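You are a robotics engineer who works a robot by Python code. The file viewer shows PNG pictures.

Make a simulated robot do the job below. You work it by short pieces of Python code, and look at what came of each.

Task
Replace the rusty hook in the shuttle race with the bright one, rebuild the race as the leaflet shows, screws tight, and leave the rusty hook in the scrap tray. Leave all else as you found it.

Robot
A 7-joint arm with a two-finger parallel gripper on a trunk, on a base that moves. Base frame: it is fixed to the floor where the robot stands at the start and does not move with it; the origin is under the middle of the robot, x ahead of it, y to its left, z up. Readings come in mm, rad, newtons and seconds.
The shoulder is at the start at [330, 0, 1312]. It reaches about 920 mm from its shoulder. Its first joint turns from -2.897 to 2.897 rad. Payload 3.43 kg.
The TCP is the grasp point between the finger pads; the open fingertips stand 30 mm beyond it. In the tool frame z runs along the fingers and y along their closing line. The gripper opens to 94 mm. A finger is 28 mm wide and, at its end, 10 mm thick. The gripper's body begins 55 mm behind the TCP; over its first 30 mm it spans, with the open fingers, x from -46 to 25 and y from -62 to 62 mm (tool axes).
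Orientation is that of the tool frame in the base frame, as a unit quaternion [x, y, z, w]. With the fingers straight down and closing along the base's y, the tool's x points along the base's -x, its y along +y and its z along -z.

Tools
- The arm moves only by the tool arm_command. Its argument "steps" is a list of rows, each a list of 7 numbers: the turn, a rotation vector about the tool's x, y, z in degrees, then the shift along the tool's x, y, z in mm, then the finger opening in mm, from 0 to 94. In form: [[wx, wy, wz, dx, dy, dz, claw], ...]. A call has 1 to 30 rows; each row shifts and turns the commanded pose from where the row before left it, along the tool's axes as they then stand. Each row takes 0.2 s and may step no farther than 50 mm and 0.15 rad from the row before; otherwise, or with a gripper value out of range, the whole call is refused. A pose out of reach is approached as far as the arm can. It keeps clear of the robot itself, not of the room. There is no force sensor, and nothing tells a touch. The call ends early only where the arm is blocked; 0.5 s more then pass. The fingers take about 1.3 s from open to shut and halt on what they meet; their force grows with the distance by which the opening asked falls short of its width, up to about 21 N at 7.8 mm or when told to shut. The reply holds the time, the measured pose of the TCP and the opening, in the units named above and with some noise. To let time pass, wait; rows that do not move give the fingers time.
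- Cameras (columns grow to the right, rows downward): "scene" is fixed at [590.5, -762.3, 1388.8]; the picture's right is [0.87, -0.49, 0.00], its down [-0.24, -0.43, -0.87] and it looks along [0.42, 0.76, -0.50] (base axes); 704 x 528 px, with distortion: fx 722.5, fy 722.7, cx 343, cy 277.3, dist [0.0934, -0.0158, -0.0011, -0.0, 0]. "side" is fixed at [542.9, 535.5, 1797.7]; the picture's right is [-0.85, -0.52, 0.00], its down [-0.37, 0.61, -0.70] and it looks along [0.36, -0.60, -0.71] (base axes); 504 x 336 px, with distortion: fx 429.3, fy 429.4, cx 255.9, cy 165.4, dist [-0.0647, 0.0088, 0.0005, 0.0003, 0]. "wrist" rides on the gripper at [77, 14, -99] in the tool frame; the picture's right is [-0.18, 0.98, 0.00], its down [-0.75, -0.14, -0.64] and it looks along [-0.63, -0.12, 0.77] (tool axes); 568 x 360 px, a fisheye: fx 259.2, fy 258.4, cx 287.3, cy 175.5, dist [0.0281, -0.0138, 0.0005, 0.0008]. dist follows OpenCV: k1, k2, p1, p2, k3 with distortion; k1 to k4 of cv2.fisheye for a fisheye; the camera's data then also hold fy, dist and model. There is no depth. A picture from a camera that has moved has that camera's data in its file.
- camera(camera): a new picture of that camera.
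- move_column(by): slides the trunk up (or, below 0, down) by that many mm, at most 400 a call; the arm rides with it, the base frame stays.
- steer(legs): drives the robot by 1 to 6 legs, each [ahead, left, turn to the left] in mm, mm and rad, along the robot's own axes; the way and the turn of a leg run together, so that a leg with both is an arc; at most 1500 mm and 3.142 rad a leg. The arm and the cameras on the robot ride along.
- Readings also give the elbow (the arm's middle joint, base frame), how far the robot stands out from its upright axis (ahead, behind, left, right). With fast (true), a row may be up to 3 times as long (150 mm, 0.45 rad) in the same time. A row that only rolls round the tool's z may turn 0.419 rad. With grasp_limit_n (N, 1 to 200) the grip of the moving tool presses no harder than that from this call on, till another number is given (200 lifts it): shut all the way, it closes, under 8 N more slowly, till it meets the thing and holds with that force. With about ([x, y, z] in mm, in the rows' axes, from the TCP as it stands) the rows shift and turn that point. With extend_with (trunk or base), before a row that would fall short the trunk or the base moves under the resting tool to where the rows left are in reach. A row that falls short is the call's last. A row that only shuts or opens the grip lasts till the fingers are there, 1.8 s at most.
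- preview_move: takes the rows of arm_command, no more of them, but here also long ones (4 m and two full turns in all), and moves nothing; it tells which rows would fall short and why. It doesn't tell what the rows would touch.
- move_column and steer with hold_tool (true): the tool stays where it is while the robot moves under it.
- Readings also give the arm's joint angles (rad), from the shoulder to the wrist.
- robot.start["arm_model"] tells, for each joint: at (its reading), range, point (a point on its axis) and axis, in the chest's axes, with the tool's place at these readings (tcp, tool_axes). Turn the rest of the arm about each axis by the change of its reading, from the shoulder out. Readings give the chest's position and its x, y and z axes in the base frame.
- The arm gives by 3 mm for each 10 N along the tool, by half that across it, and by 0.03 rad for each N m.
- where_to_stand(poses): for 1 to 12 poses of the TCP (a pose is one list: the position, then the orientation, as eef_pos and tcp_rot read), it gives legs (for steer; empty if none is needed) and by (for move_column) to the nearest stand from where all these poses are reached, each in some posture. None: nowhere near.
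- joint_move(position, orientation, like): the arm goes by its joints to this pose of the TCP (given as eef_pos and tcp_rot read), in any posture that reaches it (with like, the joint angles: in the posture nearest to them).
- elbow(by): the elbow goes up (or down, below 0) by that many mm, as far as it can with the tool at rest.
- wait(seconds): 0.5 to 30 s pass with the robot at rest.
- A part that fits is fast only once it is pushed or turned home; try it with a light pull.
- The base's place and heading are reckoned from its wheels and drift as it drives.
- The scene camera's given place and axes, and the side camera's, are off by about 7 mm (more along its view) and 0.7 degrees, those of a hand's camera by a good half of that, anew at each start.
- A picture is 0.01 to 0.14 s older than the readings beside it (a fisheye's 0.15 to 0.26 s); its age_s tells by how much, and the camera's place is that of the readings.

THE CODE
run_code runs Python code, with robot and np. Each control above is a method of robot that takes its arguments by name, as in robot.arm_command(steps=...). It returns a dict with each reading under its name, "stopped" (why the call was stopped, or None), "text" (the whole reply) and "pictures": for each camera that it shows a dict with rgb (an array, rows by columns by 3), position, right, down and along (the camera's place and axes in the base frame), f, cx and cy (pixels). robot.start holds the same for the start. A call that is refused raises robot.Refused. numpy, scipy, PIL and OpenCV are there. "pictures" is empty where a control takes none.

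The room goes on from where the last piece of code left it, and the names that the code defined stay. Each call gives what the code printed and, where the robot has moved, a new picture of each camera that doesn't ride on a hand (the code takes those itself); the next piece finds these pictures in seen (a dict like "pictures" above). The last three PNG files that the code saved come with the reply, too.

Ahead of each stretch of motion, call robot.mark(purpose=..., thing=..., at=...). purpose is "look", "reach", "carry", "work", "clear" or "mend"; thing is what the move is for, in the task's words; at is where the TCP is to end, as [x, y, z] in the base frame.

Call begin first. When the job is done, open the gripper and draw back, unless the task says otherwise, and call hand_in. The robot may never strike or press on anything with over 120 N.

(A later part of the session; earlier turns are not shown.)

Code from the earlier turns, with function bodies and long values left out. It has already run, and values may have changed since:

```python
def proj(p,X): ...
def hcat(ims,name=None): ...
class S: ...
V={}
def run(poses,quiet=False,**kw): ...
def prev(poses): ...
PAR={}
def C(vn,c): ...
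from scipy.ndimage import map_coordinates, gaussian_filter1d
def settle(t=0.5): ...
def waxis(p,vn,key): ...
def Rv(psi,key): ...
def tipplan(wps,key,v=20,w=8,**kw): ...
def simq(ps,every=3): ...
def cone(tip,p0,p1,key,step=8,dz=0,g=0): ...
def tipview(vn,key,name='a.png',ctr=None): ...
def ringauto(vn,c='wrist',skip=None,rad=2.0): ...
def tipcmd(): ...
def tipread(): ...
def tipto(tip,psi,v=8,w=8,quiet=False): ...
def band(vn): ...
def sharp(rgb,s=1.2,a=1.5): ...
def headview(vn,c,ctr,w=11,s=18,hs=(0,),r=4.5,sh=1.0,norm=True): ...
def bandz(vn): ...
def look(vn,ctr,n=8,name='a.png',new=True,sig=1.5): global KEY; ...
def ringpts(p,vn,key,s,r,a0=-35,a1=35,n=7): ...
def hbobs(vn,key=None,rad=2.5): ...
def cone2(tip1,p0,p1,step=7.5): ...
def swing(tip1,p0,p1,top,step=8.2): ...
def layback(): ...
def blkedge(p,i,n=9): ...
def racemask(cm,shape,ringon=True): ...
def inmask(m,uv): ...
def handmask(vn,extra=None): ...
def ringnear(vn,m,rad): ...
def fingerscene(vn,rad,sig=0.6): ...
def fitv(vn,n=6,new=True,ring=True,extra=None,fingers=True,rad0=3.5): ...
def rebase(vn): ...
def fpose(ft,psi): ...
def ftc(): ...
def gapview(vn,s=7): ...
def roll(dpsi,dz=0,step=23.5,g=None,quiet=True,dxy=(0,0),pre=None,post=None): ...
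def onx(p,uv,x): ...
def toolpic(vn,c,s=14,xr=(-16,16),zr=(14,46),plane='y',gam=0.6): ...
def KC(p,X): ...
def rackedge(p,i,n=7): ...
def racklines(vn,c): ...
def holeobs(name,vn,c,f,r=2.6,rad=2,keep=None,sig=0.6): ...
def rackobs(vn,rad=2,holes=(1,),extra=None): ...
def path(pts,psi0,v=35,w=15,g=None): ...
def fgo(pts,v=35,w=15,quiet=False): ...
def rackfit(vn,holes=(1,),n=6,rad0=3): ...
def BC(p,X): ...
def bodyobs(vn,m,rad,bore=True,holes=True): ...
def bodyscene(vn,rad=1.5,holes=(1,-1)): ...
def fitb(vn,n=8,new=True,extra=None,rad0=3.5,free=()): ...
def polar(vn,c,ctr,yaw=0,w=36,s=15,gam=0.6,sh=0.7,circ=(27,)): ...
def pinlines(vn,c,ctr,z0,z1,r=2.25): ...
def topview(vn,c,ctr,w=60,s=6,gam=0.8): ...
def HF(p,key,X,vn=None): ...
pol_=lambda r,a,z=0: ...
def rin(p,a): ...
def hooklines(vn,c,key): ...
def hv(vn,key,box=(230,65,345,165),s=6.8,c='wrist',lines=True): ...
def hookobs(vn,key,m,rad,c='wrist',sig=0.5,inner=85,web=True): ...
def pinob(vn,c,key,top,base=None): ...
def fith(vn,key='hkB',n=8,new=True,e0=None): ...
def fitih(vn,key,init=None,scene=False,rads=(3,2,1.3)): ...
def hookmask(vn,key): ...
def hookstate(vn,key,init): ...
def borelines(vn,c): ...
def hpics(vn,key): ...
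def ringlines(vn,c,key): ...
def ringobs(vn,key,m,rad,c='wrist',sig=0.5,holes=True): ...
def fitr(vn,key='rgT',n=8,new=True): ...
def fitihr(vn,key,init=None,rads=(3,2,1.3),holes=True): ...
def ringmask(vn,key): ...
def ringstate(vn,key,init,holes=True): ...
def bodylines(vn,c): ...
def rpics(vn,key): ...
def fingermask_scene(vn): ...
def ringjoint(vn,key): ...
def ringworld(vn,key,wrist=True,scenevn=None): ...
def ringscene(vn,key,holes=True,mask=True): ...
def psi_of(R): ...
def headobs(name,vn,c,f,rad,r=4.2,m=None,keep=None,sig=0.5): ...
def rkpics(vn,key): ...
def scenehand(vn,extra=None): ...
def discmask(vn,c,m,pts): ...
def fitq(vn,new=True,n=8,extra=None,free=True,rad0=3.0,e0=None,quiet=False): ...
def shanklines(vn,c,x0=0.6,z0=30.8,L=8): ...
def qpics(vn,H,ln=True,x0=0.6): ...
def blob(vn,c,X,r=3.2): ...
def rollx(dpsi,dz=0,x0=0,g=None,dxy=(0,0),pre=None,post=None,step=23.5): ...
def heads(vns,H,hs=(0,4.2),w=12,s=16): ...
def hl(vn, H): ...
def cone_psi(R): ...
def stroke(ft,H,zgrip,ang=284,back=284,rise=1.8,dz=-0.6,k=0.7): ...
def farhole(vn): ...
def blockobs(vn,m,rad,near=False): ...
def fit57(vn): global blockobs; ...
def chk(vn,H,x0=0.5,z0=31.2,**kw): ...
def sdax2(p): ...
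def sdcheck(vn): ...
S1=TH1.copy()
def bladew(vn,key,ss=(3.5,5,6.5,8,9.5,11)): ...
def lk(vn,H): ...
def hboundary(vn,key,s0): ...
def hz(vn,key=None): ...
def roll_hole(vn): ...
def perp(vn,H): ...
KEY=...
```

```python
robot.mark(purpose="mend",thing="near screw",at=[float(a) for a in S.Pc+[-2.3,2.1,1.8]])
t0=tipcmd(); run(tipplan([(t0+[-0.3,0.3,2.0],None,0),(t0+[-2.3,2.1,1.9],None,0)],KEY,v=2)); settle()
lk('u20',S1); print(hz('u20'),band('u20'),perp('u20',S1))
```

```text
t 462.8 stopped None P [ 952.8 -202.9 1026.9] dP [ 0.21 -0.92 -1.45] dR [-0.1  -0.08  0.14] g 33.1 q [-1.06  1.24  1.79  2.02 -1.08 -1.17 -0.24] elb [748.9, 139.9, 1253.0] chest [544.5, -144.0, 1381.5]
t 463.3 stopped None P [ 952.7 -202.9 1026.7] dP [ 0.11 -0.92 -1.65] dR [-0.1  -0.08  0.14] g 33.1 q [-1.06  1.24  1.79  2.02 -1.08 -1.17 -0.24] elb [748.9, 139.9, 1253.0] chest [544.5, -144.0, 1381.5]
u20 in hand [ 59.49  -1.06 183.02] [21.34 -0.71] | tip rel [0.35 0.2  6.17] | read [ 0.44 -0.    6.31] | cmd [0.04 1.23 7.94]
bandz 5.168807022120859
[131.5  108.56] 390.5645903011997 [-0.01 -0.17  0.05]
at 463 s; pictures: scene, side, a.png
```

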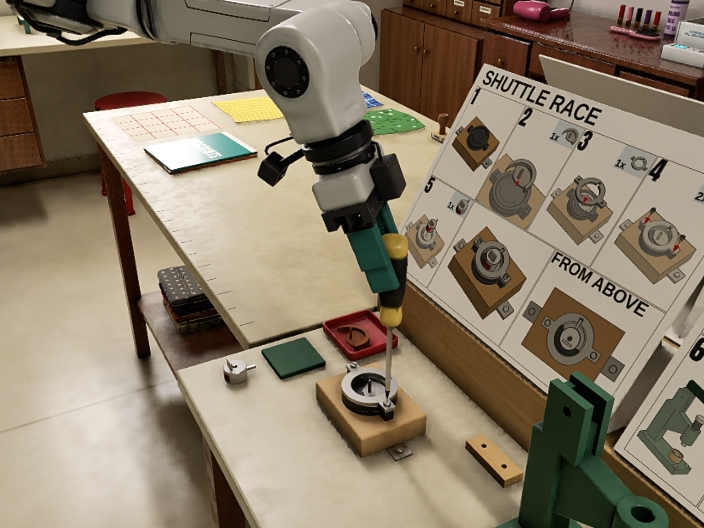

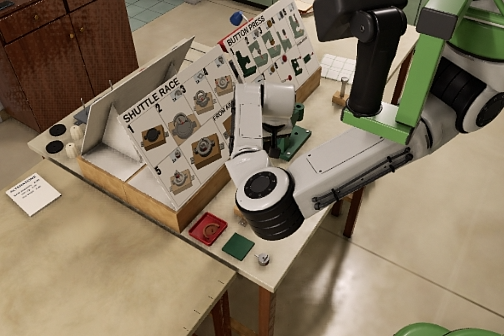

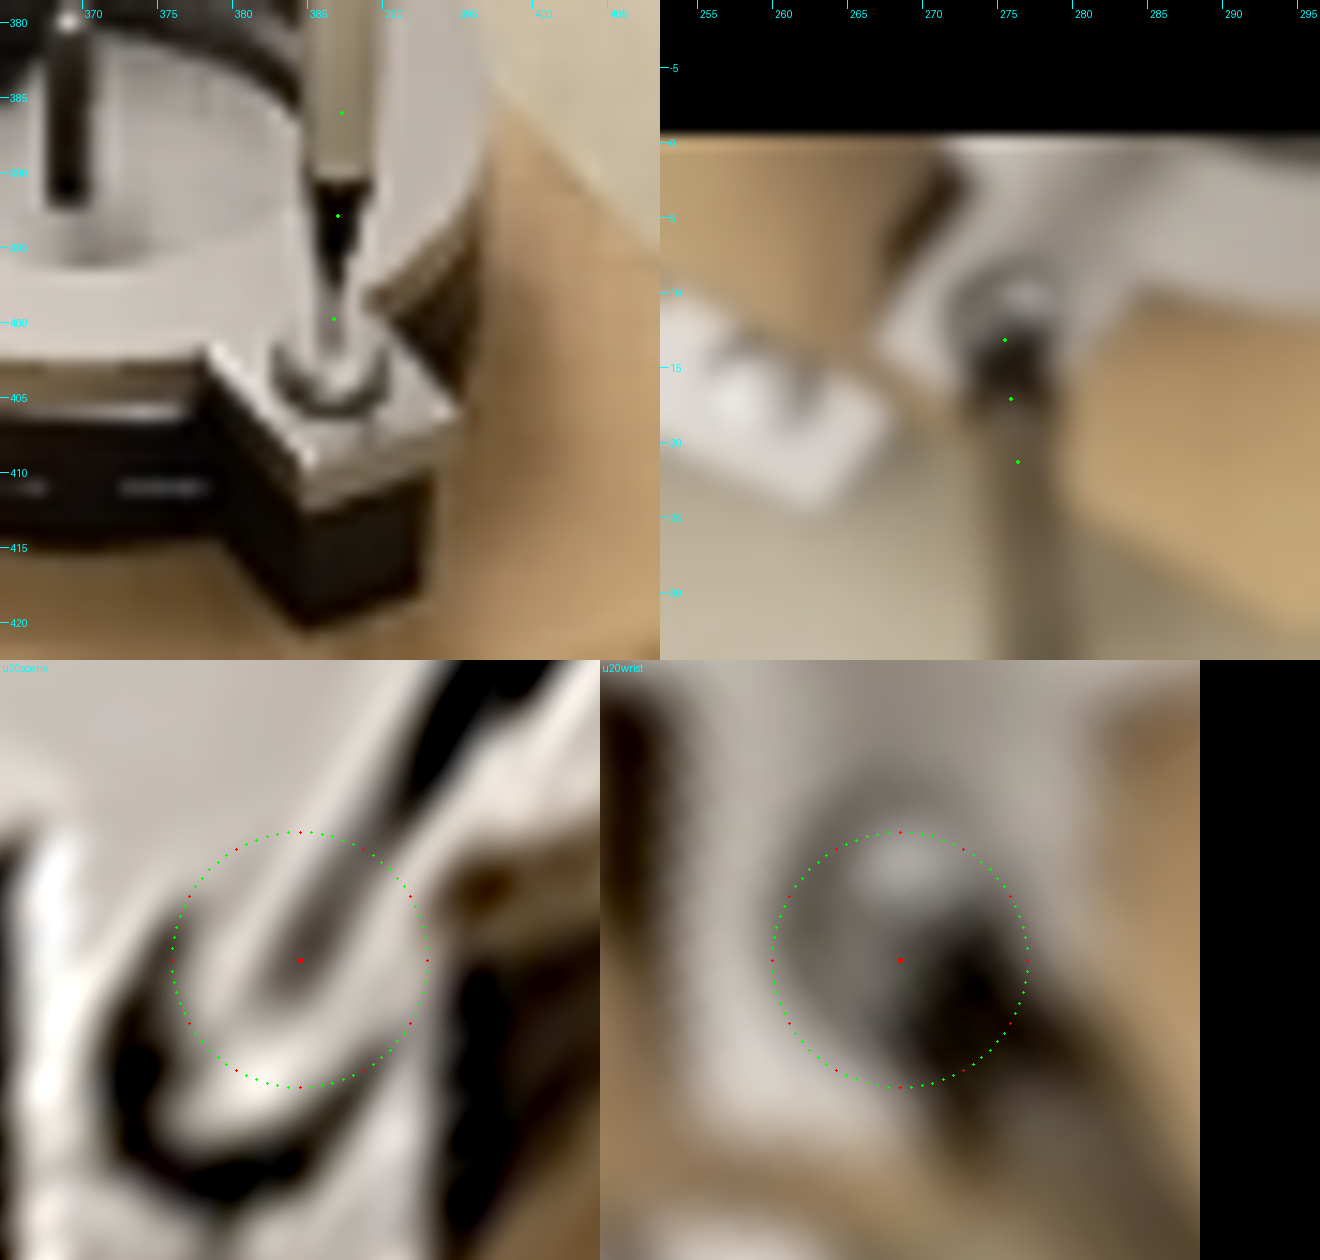

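```python
robot.mark(purpose="work",thing="near screw",at=[float(a) for a in S.Pc+[0,0,-5]])
t0=tipcmd(); run(tipplan([(t0+[0.25,-0.25,-1.5],None,0,1),(t0+[0.3,-0.35,-4.6],None,0,2)],KEY)); settle()
lk('u21',S1); print(hz('u21'),band('u21'),perp('u21',S1))
```

```text
t 464.5 stopped None P [ 953.6 -202.9 1023.6] dP [ 0.71 -0.57 -0.15] dR [-0.25 -0.14  0.13] g 33.1 q [-1.06  1.24  1.8   2.01 -1.07 -1.16 -0.23] elb [747.4, 140.1, 1251.6] chest [544.4, -144.0, 1381.5]
t 465.0 stopped None P [ 953.5 -202.9 1023.6] dP [ 0.61 -0.57 -0.15] dR [-0.16 -0.18  0.25] g 33.1 q [-1.06  1.24  1.8   2.01 -1.07 -1.16 -0.23] elb [747.9, 139.3, 1251.3] chest [544.5, -144.0, 1381.5]
u21 in hand [ 59.34  -0.98 182.83] [21.21 -0.65] | tip rel [1.1  0.74 3.34] | read [ 1.67 -0.19  3.46] | cmd [0.43 0.88 3.57]
bandz 1.9909020398300754
[128.69 106.  ] 392.3070024660766 [0.51 0.36 0.38]
at 465 s; pictures: scene, side, a.png
```

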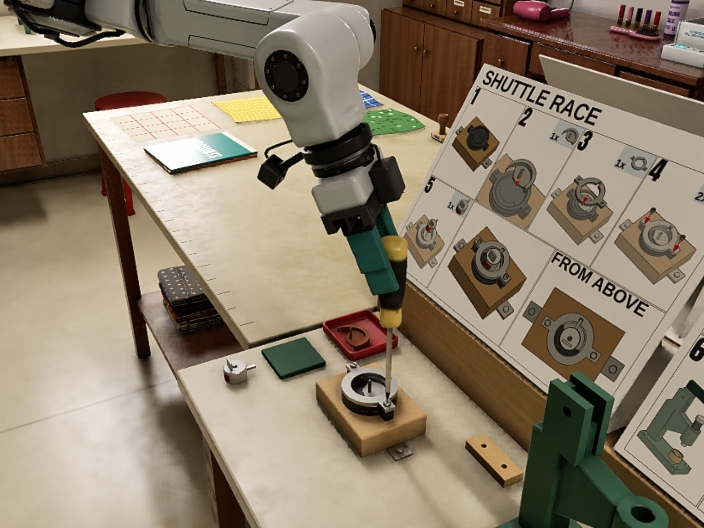

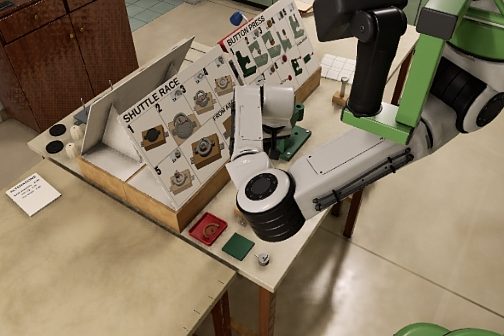

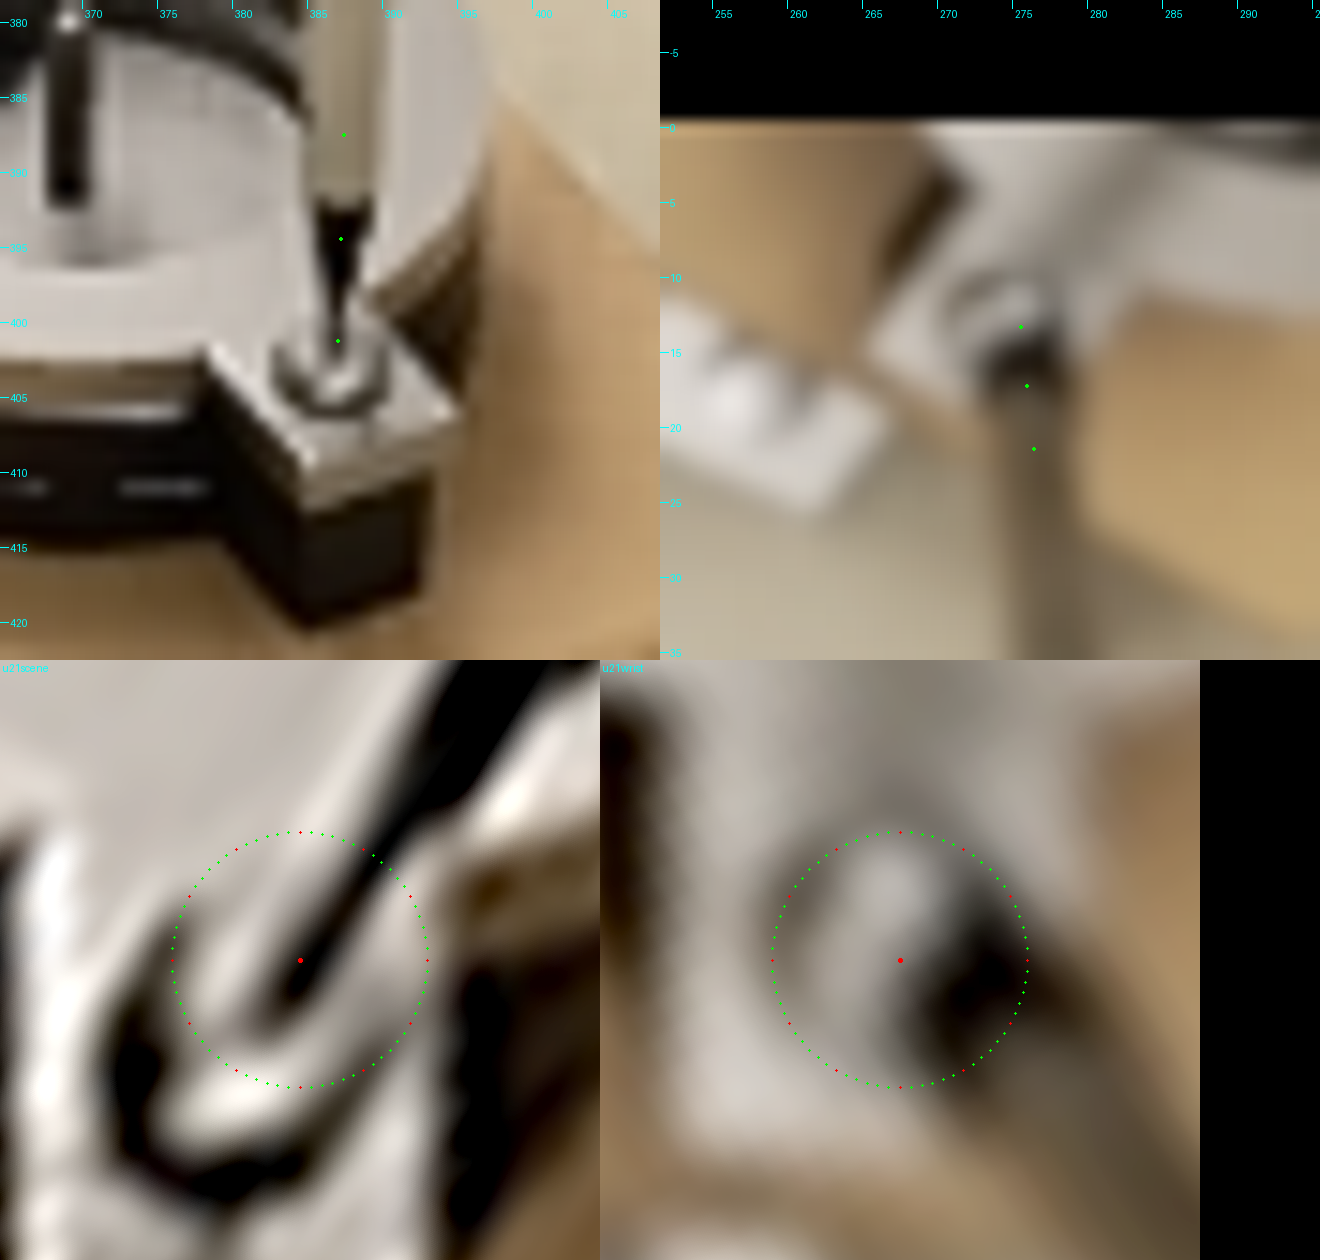

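```python
run(cone2(tipcmd()+[-0.2,-0.2,-2.0],-45.5,-51,step=2.75),quiet=True)
run(cone2(tipcmd()+[-0.4,-0.3,-0.2],-51,-90,step=5.6)); settle()
lk('u22',S1); print(hz('u22'),band('u22'),bladew('u22',KEY))
hcat([roll_hole(k) for k in ('u11','u21','u22')],'b.png')
```

```text
t 467.5 stopped None P [ 959.8 -198.1 1022.7] dP [0.13 0.35 1.16] dR [-0.39 -0.21  0.12] g 33.1 q [-1.02  1.3   1.84  1.79 -1.5  -1.09  0.81] elb [763.8, 137.5, 1273.8] chest [546.1, -143.9, 1383.0]
t 468.0 stopped None P [ 959.8 -198.3 1022.8] dP [0.13 0.15 1.26] dR [-0.39 -0.21  0.12] g 33.1 q [-1.02  1.3   1.84  1.79 -1.5  -1.09  0.81] elb [763.8, 137.5, 1273.8] chest [546.1, -144.0, 1383.0]
u22 in hand [ 59.28  -0.94 182.76] [21.14 -0.44] | tip rel [ 1.71 -0.36  2.56] | read [ 0.73 -0.8   2.79] | cmd [-0.12  0.35  1.45]
bandz 2.0091231984457636
[128.19 105.58] 392.6379003127396 (np.float64(-56.09212180773662), array([4.94, 5.35, 5.53, 5.7 , 5.88, 6.17]))
at 468 s; pictures: scene, side, a.png, b.png
```

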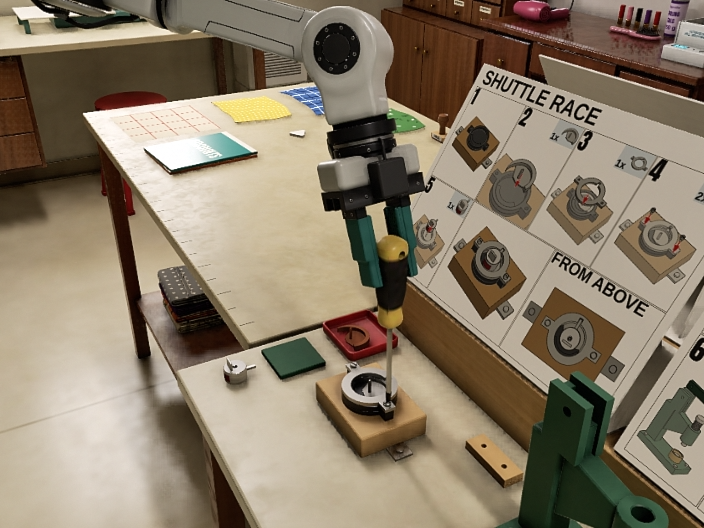

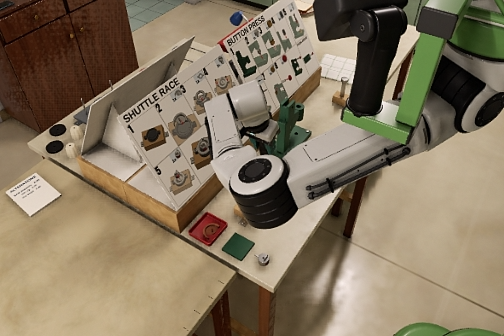

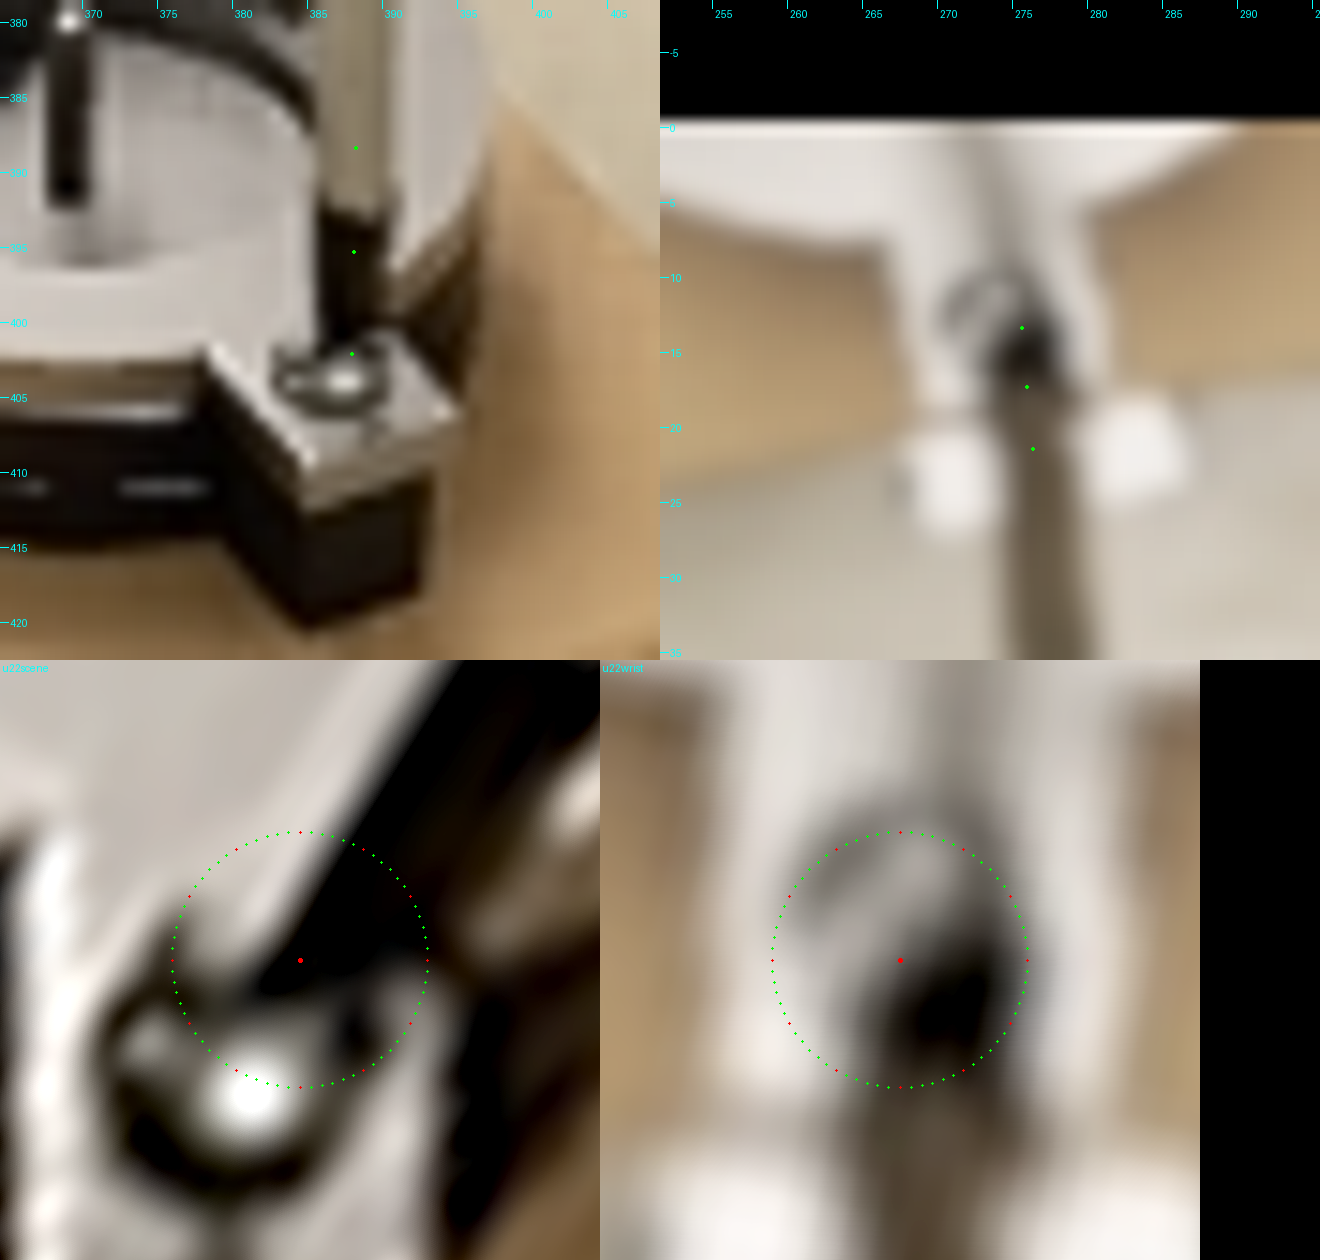

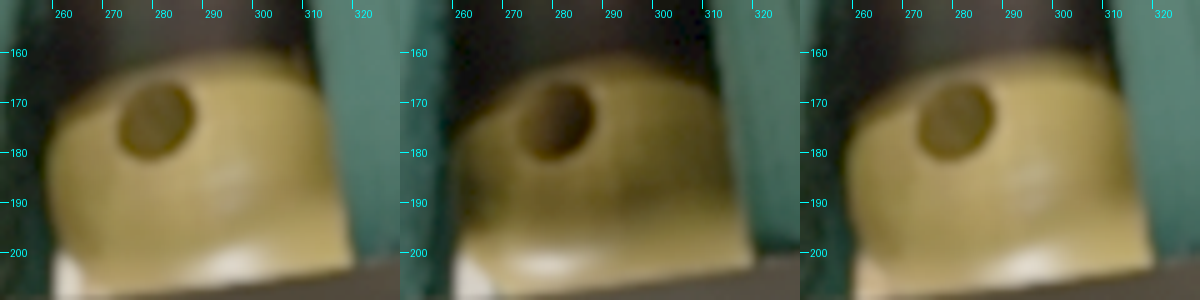

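```python
run(cone2(tipcmd()+[-1.0,0.2,-0.8],-90,-135,step=5.7)); settle()
lk('u23',S1); print(hz('u23'),band('u23'),bladew('u23',KEY))
hcat([roll_hole(k) for k in ('u11','u22','u23')],'b.png')
```

```text
t 470.0 stopped None P [ 969.8 -201.4 1023.5] dP [ 2.75 -0.18  2.74] dR [-0.65 -0.09  0.5 ] g 33.1 q [-0.85  1.32  1.83  1.57 -1.7  -1.32  1.66] elb [809.0, 102.0, 1281.1] chest [545.6, -144.5, 1380.7]
t 470.5 stopped None P [ 969.7 -201.6 1023.5] dP [ 2.65 -0.38  2.74] dR [-0.65 -0.09  0.5 ] g 33.1 q [-0.85  1.32  1.83  1.57 -1.7  -1.32  1.66] elb [809.0, 102.0, 1281.1] chest [545.6, -144.6, 1380.9]
u23 in hand [ 59.58  -1.04 182.87] [21.32 -0.47] | tip rel [ 1.26 -1.09  2.8 ] | read [ 2.01 -1.84  3.28] | cmd [-1.03  0.79  0.45]
bandz 1.098343364048219
[128.9  106.21] 393.7205394431156 (np.float64(79.24633631805062), array([5.81, 5.99, 6.81, 6.99, 6.75, 6.87]))
at 471 s; pictures: scene, side, a.png, b.png
```

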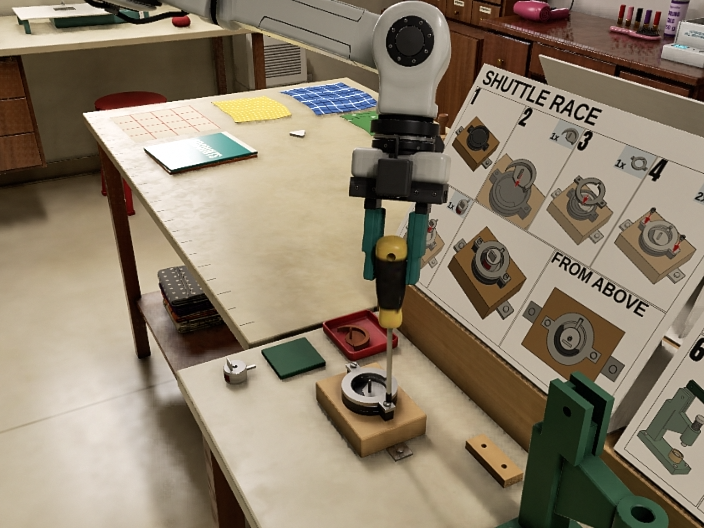

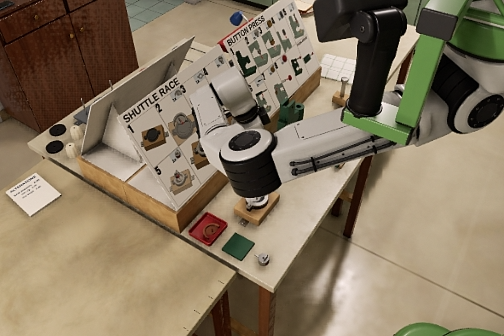

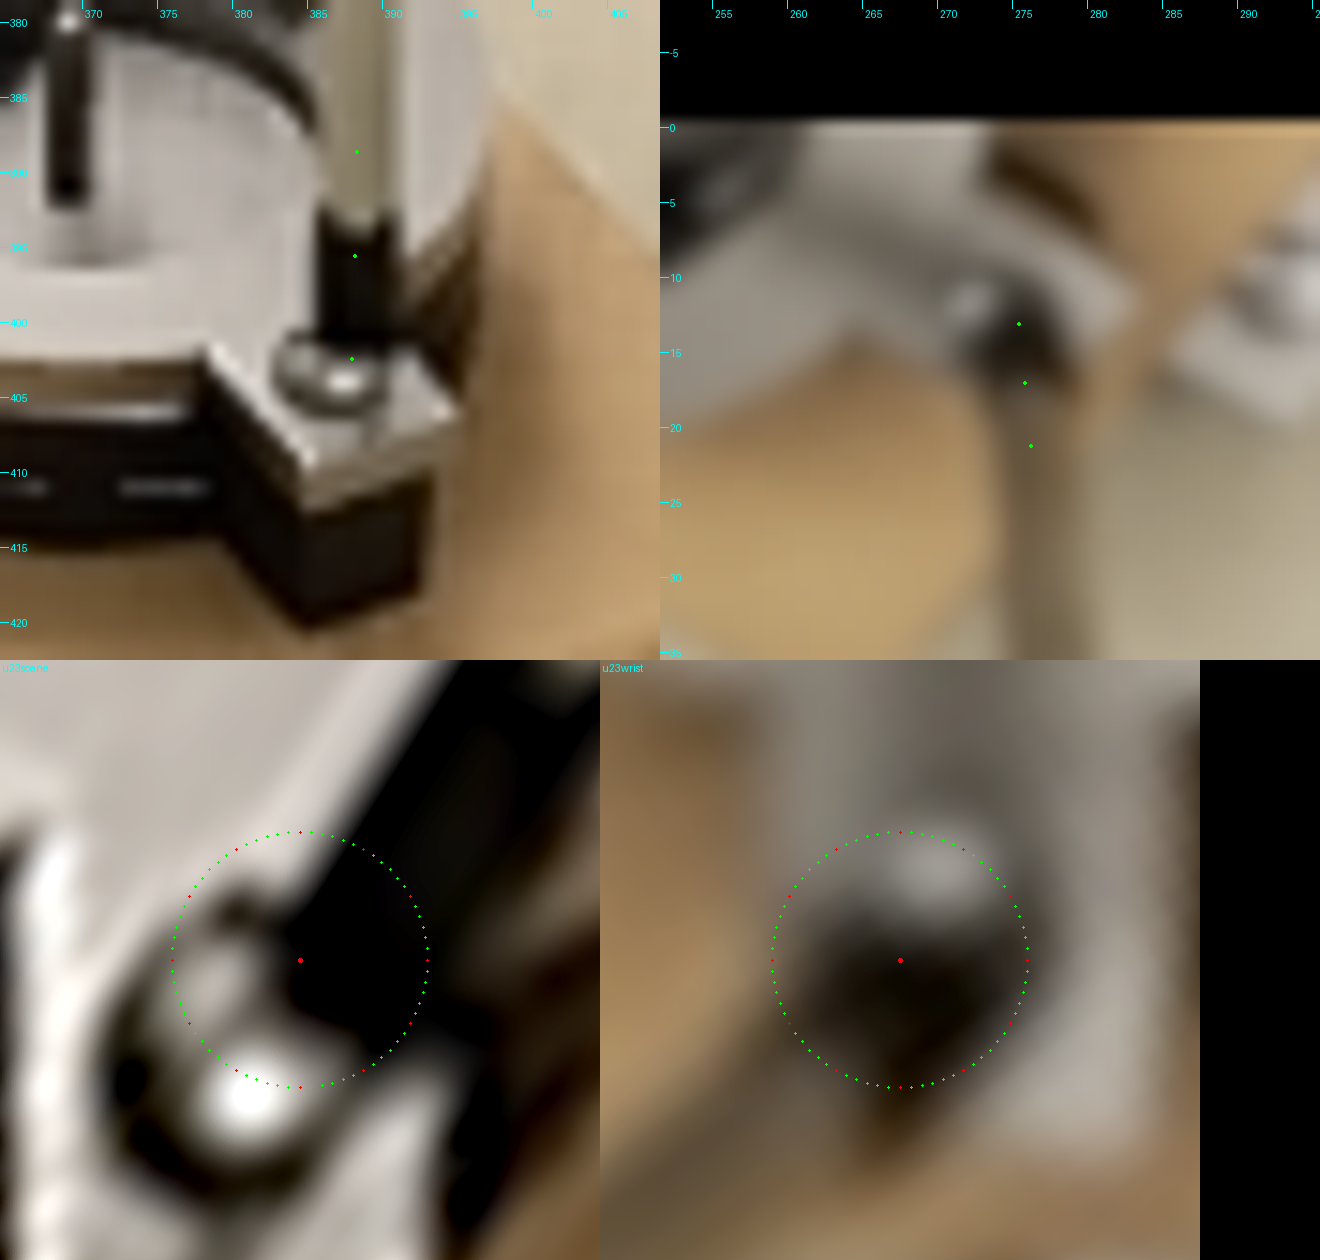

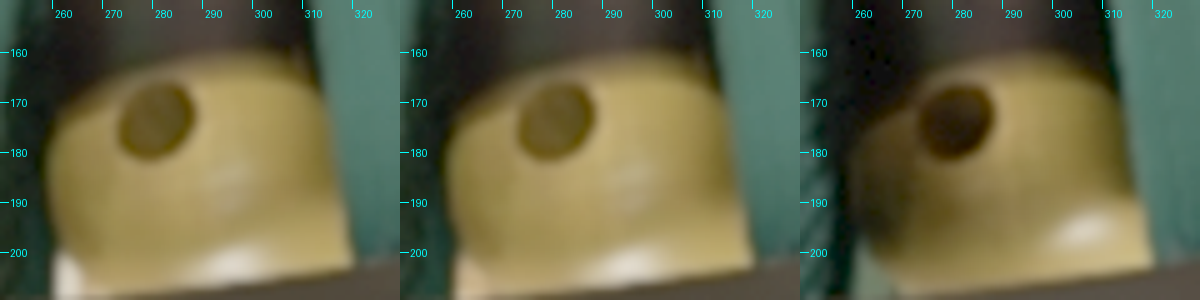

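```python
run(cone2(tipcmd()+[0.5,0.0,-0.3],-135,-180,step=5.7)); settle()
lk('u24',S1); print(hz('u24'),band('u24'),bladew('u24',KEY))
hcat([roll_hole(k) for k in ('u22','u23','u24')],'b.png')
```

```text
t 472.5 stopped None P [ 973.4 -208.1 1022.9] dP [1.9  0.23 2.47] dR [-0.62  0.    0.93] g 33.1 q [-0.67  1.37  1.85  1.44 -1.69 -1.51  2.34] elb [854.6, 46.4, 1299.4] chest [544.9, -144.0, 1383.3]
t 473.0 stopped None P [ 973.4 -208.1 1022.9] dP [1.9  0.23 2.47] dR [-0.64  0.    0.82] g 33.1 q [-0.67  1.37  1.85  1.44 -1.69 -1.51  2.35] elb [854.6, 46.4, 1299.4] chest [544.9, -144.0, 1383.2]
u24 in hand [ 60.07  -0.85 183.  ] [21.55 -0.48] | tip rel [ 0.08 -1.64  2.75] | read [ 1.79 -1.48  2.34] | cmd [-0.12  0.6  -0.16]
bandz 1.9965222906546387
[128.31 106.09] 393.6744765877634 (np.float64(34.5150193787523), array([5.69, 5.87, 5.63, 6.04, 5.87, 6.04]))
at 473 s; pictures: scene, side, a.png, b.png
```

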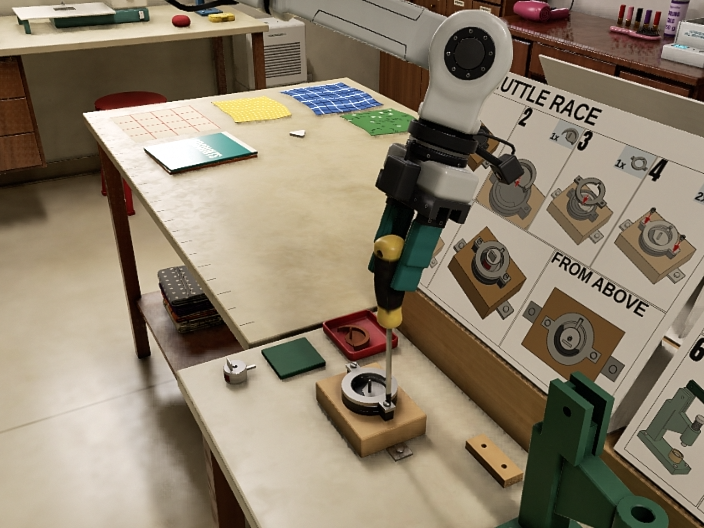

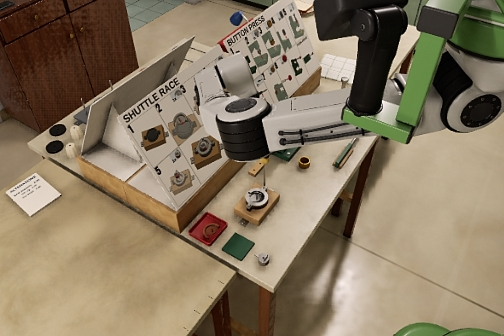

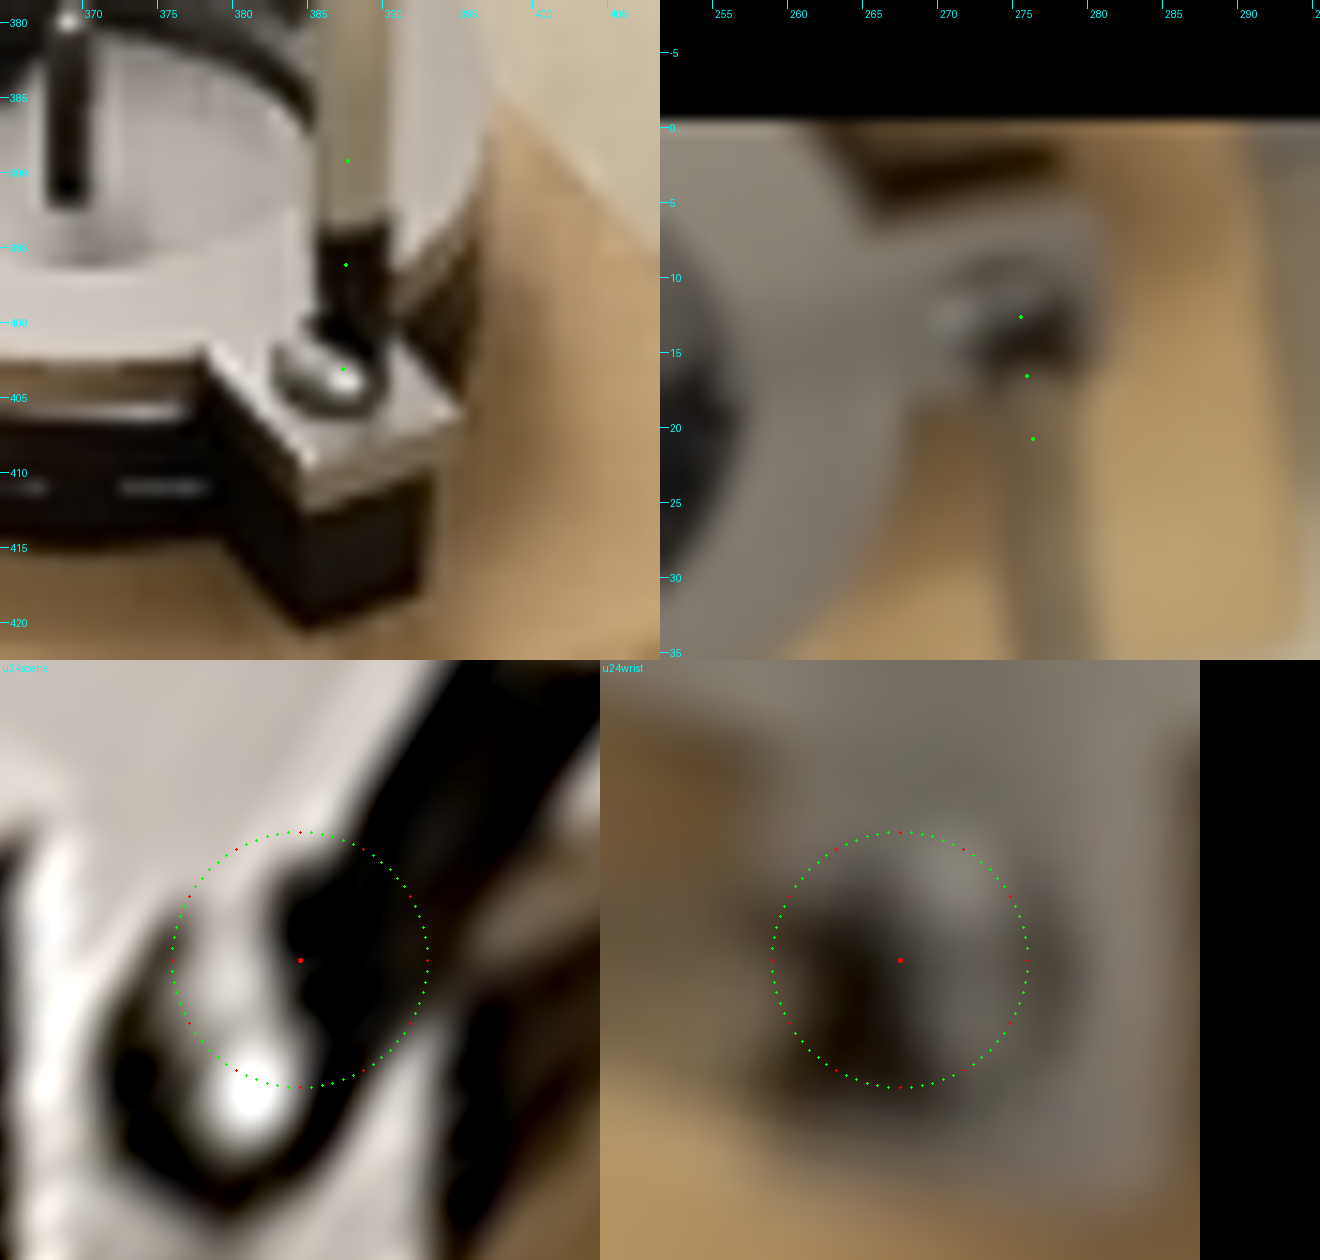

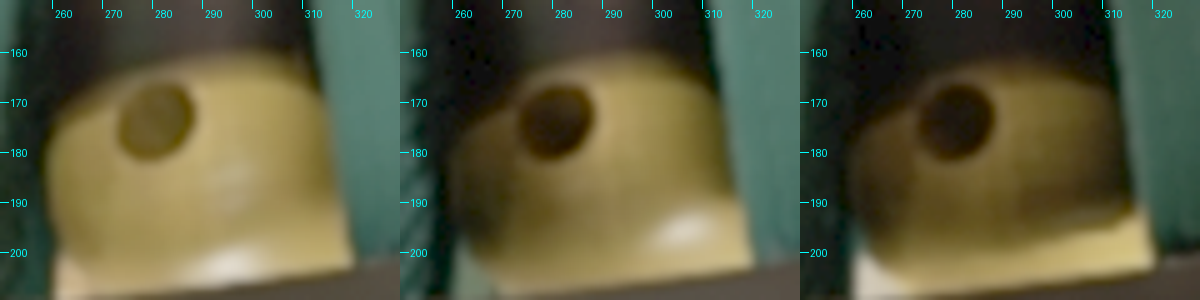

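```python
run(cone2(tipcmd()+[-0.2,-0.2,-0.3],-180,-200,step=4)); settle()
lk('u25',S1); print(hz('u25'),band('u25'),bladew('u25',KEY))
hcat([roll_hole(k) for k in ('u23','u24','u25')],'b.png')
```

```text
t 474.5 stopped None P [ 973.4 -213.  1023.1] dP [ 1.74 -0.6   3.01] dR [-0.25  0.26  1.08] g 33.1 q [-0.59  1.4   1.87  1.43 -1.65 -1.57  2.62] elb [869.3, 26.1, 1308.1] chest [545.0, -143.9, 1383.1]
t 475.0 stopped None P [ 973.2 -213.1 1023.1] dP [ 1.54 -0.7   3.01] dR [-0.29  0.29  0.84] g 33.1 q [-0.59  1.4   1.87  1.43 -1.65 -1.57  2.62] elb [865.1, 26.6, 1308.7] chest [545.0, -143.9, 1383.2]
u25 in hand [ 60.44  -1.   183.1 ] [21.75 -0.61] | tip rel [-0.14 -1.46  2.25] | read [ 0.55 -1.4   2.38] | cmd [ 0.02  0.43 -0.68]
bandz 1.9030475218463607
[129.32 106.28] 393.7191490945413 (np.float64(14.484789397928353), array([3.7 , 4.34, 3.87, 4.28, 4.87, 5.63]))
at 475 s; pictures: scene, side, a.png, b.png
```

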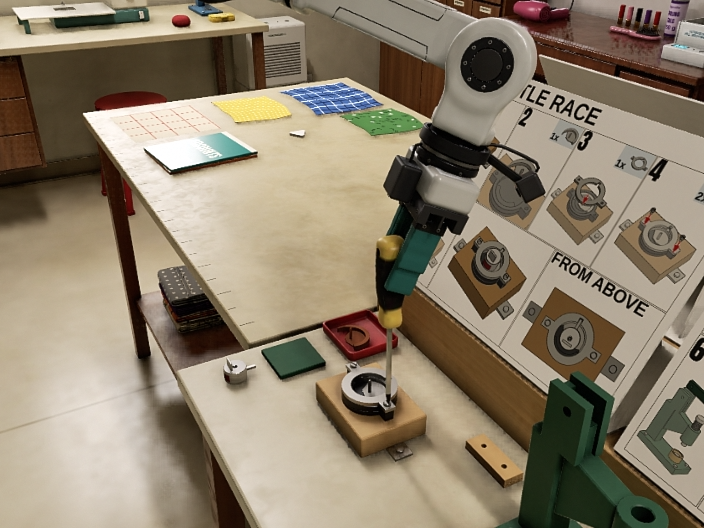

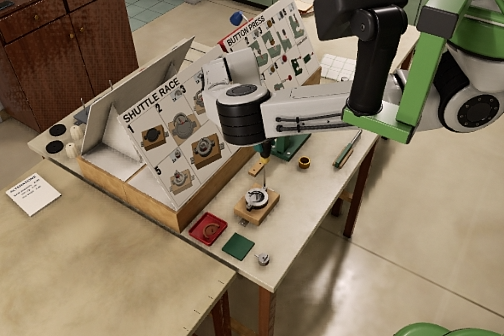

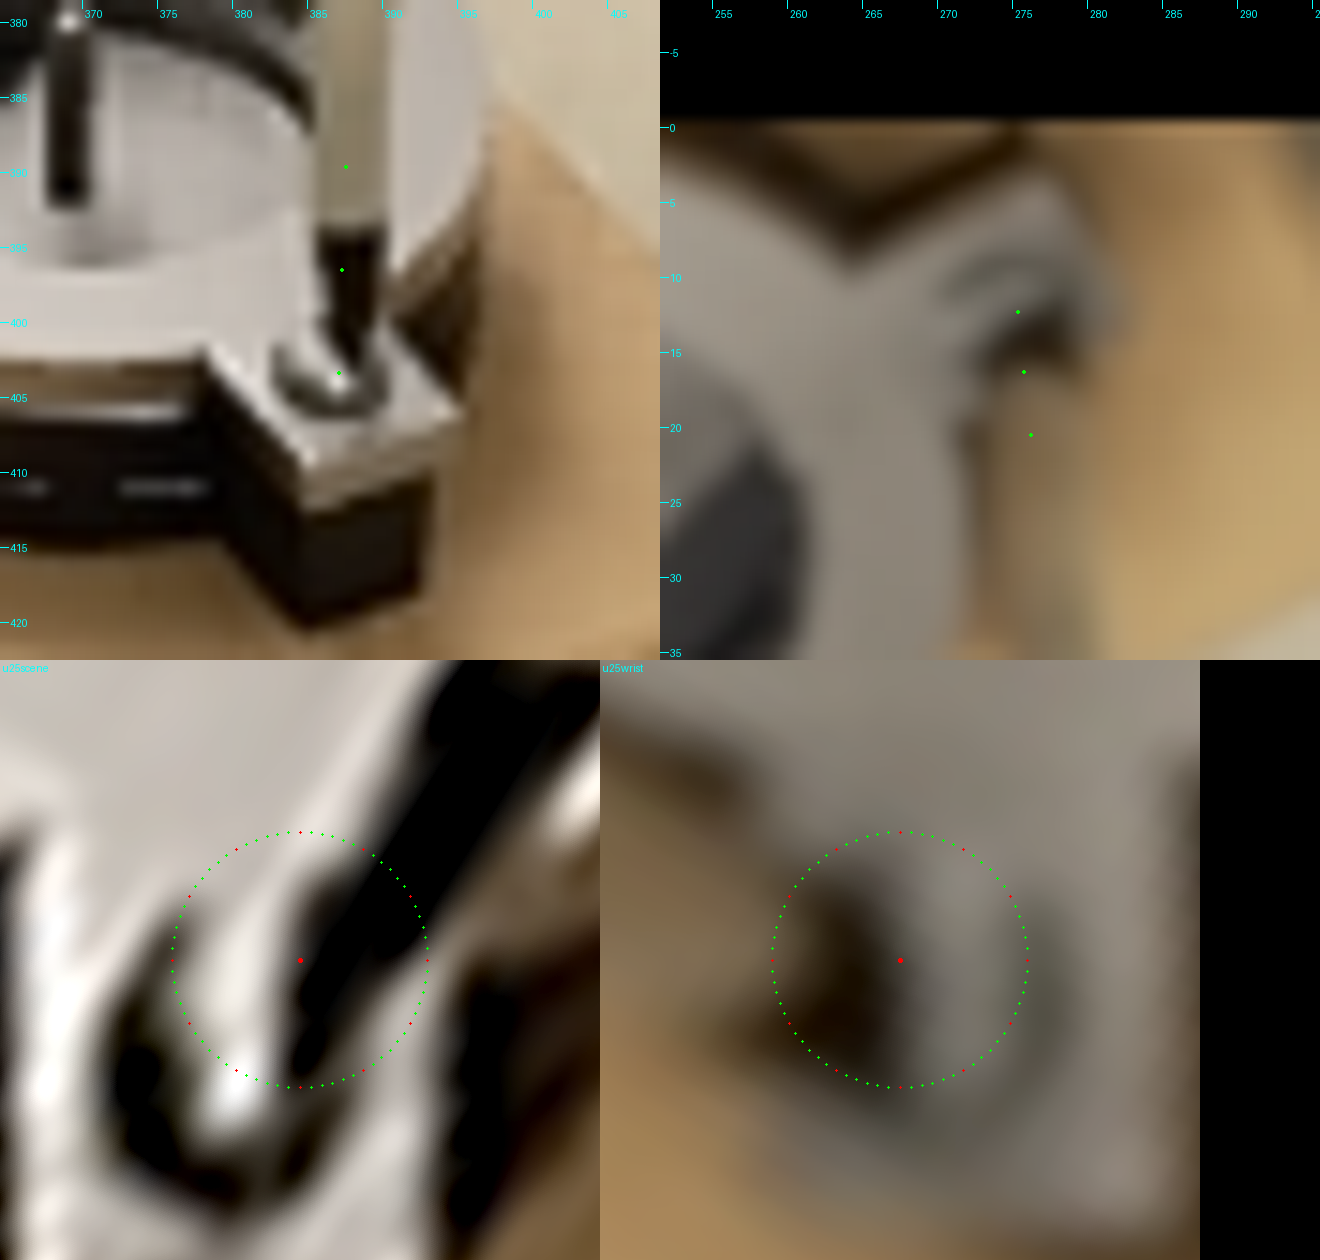

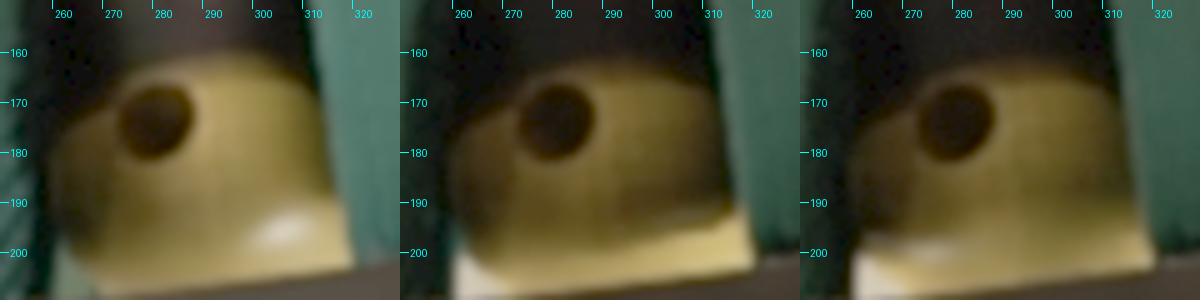

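```python
ps=cone2(tipcmd()+[-0.6,-0.2,-0.2],-200,-226,step=4.4); prev(ps)
run(ps); settle()
lk('u26',S1); print(hz('u26'),band('u26'),bladew('u26',KEY))
hcat([roll_hole(k) for k in ('u24','u25','u26')],'b.png')
```

```text
every row is in reach
t 476.5 stopped None P [ 970.2 -218.5 1023.1] dP [ 0.84 -1.39  3.26] dR [-0.09  0.21  1.53] g 33.1 q [-0.52  1.45  1.91  1.47 -1.57 -1.59  2.94] elb [881.9, 1.7, 1322.0] chest [545.5, -144.7, 1381.6]
t 477.0 stopped None P [ 970.3 -218.5 1023.1] dP [ 0.94 -1.39  3.26] dR [0.02 0.3  1.26] g 33.1 q [-0.52  1.45  1.91  1.47 -1.57 -1.59  2.94] elb [880.7, 4.3, 1322.6] chest [545.6, -144.8, 1381.6]
u26 in hand [ 61.16  -0.71 183.11] [22.05 -0.42] | tip rel [-0.8  -1.79  2.14] | read [-0.56 -1.96  2.16] | cmd [-0.33 -0.45 -1.15]
bandz 2.3389294325136234
[129.85 106.38] 393.77351093835784 (np.float64(-11.061817999795608), array([1.76, 1.99, 2.46, 3.23, 3.46, 4.22]))
at 477 s; pictures: scene, side, a.png, b.png
```

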